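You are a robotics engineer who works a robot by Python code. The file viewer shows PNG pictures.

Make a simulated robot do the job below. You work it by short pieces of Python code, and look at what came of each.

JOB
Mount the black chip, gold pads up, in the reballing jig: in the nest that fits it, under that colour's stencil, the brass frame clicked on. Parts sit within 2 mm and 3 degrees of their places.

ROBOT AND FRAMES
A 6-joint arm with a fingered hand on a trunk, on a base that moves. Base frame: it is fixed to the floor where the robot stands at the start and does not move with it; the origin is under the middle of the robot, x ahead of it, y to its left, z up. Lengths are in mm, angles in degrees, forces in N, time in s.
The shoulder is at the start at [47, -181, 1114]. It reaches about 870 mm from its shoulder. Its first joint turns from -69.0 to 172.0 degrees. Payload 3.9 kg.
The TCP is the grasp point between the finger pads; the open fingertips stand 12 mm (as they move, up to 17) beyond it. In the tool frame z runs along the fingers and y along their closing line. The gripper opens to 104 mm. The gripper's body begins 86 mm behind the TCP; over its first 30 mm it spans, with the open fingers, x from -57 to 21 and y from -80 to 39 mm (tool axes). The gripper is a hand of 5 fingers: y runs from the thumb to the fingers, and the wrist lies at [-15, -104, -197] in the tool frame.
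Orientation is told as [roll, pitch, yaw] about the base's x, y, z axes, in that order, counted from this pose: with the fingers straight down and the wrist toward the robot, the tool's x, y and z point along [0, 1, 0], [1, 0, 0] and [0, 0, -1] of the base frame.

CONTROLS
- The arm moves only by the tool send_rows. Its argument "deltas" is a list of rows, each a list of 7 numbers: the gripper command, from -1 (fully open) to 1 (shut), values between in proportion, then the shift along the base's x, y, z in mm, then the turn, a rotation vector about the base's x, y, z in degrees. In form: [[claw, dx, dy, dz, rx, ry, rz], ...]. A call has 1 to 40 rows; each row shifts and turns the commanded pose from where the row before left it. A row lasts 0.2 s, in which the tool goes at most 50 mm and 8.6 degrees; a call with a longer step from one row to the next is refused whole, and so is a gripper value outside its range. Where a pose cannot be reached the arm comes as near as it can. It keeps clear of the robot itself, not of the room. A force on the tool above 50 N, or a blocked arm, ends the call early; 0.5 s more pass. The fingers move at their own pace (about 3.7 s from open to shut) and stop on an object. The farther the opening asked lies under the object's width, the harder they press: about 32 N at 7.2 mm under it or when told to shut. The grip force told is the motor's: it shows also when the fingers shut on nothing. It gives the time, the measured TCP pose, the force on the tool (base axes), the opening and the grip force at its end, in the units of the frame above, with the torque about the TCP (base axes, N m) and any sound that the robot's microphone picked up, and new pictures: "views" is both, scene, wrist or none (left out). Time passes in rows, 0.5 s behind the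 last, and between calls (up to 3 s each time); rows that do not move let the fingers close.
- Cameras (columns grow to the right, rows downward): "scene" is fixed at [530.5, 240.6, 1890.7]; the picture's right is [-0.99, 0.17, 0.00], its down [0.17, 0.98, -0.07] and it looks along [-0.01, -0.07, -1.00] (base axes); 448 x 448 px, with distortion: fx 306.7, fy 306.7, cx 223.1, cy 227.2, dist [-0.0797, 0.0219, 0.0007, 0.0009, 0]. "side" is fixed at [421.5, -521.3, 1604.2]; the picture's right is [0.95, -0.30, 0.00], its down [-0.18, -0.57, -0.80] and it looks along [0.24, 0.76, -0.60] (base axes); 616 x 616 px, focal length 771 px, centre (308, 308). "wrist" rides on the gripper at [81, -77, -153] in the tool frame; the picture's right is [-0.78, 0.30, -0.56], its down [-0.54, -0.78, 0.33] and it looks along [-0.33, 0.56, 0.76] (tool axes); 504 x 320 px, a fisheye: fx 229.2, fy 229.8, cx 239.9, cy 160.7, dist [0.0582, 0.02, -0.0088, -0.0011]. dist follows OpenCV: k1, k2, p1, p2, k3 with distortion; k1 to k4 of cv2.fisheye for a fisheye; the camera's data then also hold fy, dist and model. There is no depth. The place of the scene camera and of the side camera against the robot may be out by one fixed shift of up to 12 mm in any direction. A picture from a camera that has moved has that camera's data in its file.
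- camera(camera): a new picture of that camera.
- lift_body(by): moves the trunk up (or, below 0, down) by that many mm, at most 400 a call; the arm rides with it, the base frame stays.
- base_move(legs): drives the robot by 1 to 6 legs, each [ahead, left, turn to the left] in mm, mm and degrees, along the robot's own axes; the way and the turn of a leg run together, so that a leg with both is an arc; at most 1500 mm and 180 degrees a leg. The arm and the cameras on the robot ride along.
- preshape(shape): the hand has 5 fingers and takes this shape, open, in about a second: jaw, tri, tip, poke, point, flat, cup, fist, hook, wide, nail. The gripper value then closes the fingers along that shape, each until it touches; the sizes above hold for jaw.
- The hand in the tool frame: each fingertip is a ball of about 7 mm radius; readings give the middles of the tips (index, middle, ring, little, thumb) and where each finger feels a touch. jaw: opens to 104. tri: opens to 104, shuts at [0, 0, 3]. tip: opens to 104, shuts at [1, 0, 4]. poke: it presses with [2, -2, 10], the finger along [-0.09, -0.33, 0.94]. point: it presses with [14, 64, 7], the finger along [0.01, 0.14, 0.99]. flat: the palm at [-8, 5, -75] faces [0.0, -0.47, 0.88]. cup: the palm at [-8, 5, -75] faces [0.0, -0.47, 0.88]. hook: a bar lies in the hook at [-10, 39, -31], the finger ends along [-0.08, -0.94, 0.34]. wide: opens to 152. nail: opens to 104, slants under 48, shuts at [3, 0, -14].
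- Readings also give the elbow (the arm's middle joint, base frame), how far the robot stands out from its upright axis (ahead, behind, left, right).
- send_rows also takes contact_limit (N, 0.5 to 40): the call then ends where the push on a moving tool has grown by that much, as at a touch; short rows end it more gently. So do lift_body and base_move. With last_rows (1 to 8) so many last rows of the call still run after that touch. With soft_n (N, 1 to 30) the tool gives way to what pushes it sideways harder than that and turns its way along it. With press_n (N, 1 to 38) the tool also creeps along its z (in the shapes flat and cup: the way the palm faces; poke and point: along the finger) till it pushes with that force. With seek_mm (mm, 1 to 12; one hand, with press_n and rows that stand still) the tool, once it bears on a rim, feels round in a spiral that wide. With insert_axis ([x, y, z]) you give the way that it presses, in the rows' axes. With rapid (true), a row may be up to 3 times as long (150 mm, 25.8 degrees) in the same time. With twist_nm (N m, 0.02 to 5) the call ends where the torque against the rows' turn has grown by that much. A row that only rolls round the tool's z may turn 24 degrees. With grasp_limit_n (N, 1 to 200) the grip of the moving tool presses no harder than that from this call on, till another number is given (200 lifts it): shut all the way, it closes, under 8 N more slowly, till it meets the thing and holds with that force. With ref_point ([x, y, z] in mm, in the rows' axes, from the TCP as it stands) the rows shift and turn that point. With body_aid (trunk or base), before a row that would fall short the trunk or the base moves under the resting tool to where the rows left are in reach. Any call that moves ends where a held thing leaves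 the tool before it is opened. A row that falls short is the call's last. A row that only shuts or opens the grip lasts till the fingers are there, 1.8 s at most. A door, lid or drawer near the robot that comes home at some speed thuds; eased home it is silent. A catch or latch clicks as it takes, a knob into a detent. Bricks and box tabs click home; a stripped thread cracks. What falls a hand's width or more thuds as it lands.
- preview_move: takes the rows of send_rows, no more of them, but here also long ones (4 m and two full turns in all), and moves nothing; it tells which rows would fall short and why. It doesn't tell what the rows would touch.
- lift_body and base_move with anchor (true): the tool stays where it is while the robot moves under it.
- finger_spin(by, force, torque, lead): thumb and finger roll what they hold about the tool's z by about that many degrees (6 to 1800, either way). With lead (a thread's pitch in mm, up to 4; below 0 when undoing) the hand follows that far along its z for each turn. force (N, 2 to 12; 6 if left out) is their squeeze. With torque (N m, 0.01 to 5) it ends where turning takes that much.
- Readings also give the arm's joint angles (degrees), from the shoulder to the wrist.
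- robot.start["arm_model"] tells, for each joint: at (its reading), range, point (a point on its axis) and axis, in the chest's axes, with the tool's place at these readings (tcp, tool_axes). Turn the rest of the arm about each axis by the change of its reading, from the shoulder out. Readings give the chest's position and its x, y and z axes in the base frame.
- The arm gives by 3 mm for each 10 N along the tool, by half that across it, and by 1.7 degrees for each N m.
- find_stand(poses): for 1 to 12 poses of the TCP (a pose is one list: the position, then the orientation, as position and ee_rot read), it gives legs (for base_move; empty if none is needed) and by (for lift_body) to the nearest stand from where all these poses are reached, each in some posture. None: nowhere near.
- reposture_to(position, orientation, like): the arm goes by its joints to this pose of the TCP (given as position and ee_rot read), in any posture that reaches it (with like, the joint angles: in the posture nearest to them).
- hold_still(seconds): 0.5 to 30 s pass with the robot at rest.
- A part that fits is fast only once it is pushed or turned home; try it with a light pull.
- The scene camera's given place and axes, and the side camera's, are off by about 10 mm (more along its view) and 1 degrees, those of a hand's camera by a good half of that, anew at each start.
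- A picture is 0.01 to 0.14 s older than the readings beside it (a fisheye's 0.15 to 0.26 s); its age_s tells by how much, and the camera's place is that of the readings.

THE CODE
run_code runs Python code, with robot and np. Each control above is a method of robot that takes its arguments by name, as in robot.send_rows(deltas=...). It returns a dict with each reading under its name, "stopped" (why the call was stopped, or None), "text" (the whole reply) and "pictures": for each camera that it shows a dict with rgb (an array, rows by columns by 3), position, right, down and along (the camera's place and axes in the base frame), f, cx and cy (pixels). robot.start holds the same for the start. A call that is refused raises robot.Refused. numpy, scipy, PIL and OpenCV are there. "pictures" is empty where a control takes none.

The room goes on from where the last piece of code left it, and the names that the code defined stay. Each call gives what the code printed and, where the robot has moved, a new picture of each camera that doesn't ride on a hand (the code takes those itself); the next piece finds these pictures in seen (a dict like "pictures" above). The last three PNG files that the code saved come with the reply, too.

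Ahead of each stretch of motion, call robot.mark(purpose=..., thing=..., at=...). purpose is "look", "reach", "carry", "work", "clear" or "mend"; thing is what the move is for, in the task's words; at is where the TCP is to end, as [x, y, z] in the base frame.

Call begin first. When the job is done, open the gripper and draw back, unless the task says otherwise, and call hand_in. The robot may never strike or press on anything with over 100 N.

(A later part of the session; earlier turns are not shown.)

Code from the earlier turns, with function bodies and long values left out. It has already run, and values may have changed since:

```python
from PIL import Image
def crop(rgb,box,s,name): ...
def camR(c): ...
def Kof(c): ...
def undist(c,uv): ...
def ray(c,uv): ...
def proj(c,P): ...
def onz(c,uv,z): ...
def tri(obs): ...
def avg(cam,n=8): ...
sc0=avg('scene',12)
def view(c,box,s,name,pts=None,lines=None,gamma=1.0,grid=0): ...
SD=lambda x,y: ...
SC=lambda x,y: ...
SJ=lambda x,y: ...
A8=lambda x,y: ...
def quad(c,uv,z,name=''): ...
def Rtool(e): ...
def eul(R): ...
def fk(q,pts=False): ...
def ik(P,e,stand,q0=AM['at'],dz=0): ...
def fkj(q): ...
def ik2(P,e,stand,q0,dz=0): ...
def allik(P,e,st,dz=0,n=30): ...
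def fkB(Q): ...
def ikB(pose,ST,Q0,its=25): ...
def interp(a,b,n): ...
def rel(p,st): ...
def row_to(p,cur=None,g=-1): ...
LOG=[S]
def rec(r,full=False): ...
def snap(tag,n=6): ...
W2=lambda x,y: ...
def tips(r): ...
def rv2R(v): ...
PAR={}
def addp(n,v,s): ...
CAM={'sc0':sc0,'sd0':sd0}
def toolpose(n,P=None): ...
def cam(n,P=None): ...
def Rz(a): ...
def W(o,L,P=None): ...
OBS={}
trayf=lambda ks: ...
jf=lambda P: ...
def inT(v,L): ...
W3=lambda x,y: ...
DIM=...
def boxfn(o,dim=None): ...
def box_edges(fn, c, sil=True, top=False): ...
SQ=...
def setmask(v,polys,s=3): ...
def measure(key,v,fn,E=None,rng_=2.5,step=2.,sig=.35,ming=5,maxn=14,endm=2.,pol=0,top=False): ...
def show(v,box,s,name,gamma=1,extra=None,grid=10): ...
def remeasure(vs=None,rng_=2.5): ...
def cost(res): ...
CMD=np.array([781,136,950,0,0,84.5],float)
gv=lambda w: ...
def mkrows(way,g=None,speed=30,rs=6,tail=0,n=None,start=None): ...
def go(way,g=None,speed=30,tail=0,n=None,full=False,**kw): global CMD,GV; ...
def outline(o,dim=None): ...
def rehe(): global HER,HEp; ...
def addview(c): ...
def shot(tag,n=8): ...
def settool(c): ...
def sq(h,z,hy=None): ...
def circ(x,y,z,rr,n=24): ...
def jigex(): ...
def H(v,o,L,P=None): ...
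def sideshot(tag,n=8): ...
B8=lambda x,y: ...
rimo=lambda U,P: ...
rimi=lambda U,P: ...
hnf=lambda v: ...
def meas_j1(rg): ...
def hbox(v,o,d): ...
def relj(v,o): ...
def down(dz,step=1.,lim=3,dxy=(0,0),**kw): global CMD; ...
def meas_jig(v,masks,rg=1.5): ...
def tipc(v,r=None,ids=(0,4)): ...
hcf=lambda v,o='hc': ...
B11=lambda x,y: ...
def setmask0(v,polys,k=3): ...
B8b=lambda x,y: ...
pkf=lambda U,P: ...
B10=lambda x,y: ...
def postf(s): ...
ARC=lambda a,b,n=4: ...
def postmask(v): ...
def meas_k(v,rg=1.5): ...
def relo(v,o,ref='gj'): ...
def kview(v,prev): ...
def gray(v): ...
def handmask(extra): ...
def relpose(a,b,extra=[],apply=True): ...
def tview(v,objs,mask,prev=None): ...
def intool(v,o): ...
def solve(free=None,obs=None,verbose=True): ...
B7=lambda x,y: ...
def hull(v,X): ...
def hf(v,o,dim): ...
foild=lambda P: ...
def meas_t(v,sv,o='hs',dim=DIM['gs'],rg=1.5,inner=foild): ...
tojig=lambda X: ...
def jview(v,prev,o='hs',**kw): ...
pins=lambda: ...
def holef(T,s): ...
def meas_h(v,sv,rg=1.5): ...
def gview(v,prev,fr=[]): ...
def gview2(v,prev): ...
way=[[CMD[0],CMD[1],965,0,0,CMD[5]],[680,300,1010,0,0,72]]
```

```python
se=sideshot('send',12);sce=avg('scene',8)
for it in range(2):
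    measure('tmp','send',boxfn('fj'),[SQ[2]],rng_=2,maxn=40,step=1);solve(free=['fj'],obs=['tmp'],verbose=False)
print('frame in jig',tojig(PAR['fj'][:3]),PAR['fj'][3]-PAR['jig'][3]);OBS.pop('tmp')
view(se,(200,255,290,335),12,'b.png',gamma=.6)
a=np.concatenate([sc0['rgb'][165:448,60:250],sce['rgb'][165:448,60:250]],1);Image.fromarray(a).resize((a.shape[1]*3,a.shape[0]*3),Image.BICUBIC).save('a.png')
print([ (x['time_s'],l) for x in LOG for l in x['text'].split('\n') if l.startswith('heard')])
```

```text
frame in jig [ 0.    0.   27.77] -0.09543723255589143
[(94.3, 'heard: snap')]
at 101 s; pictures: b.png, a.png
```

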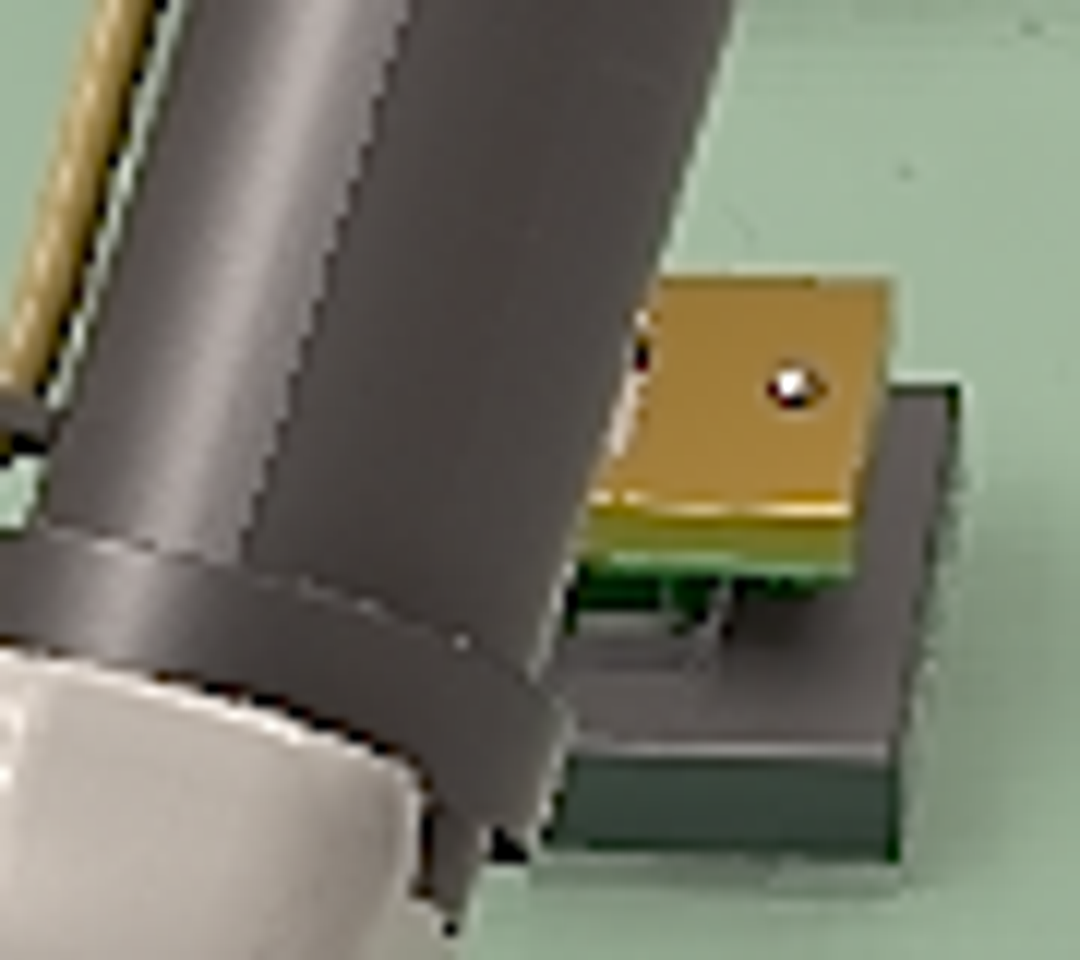

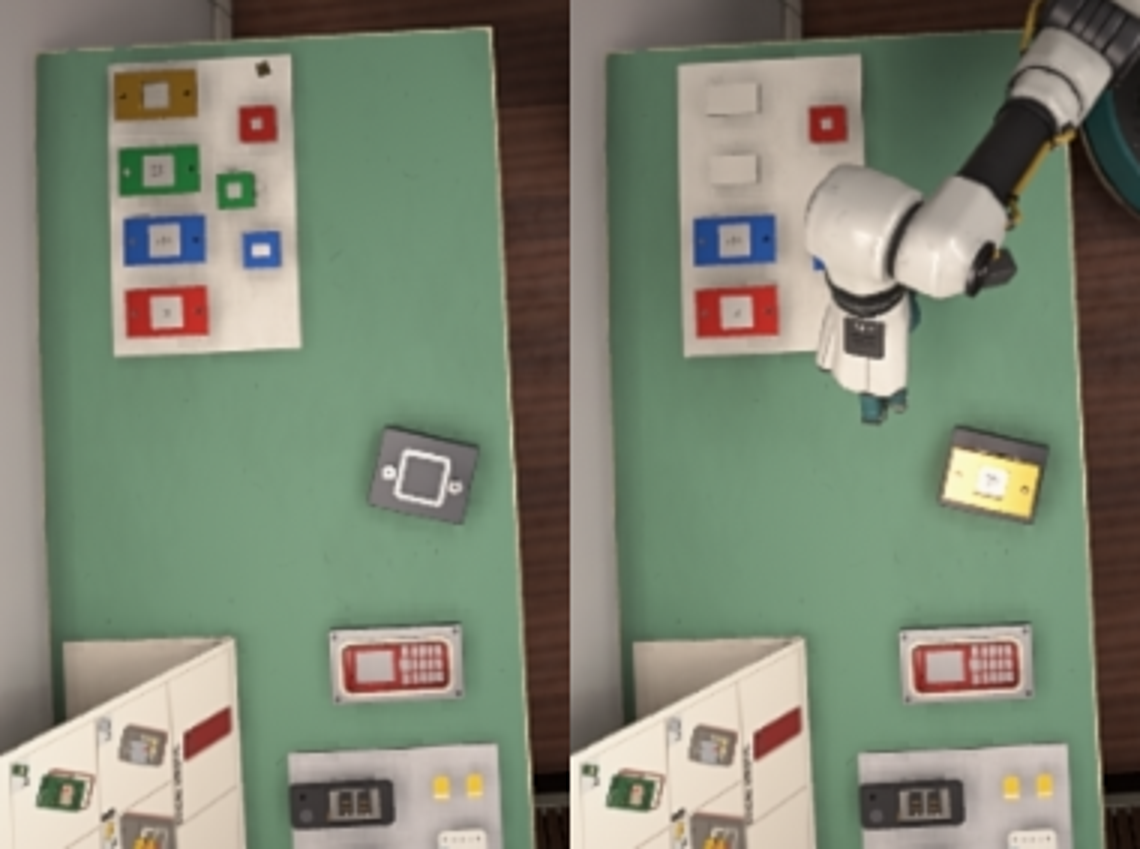

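Request:
hand_in()

```text
Handed in.
```

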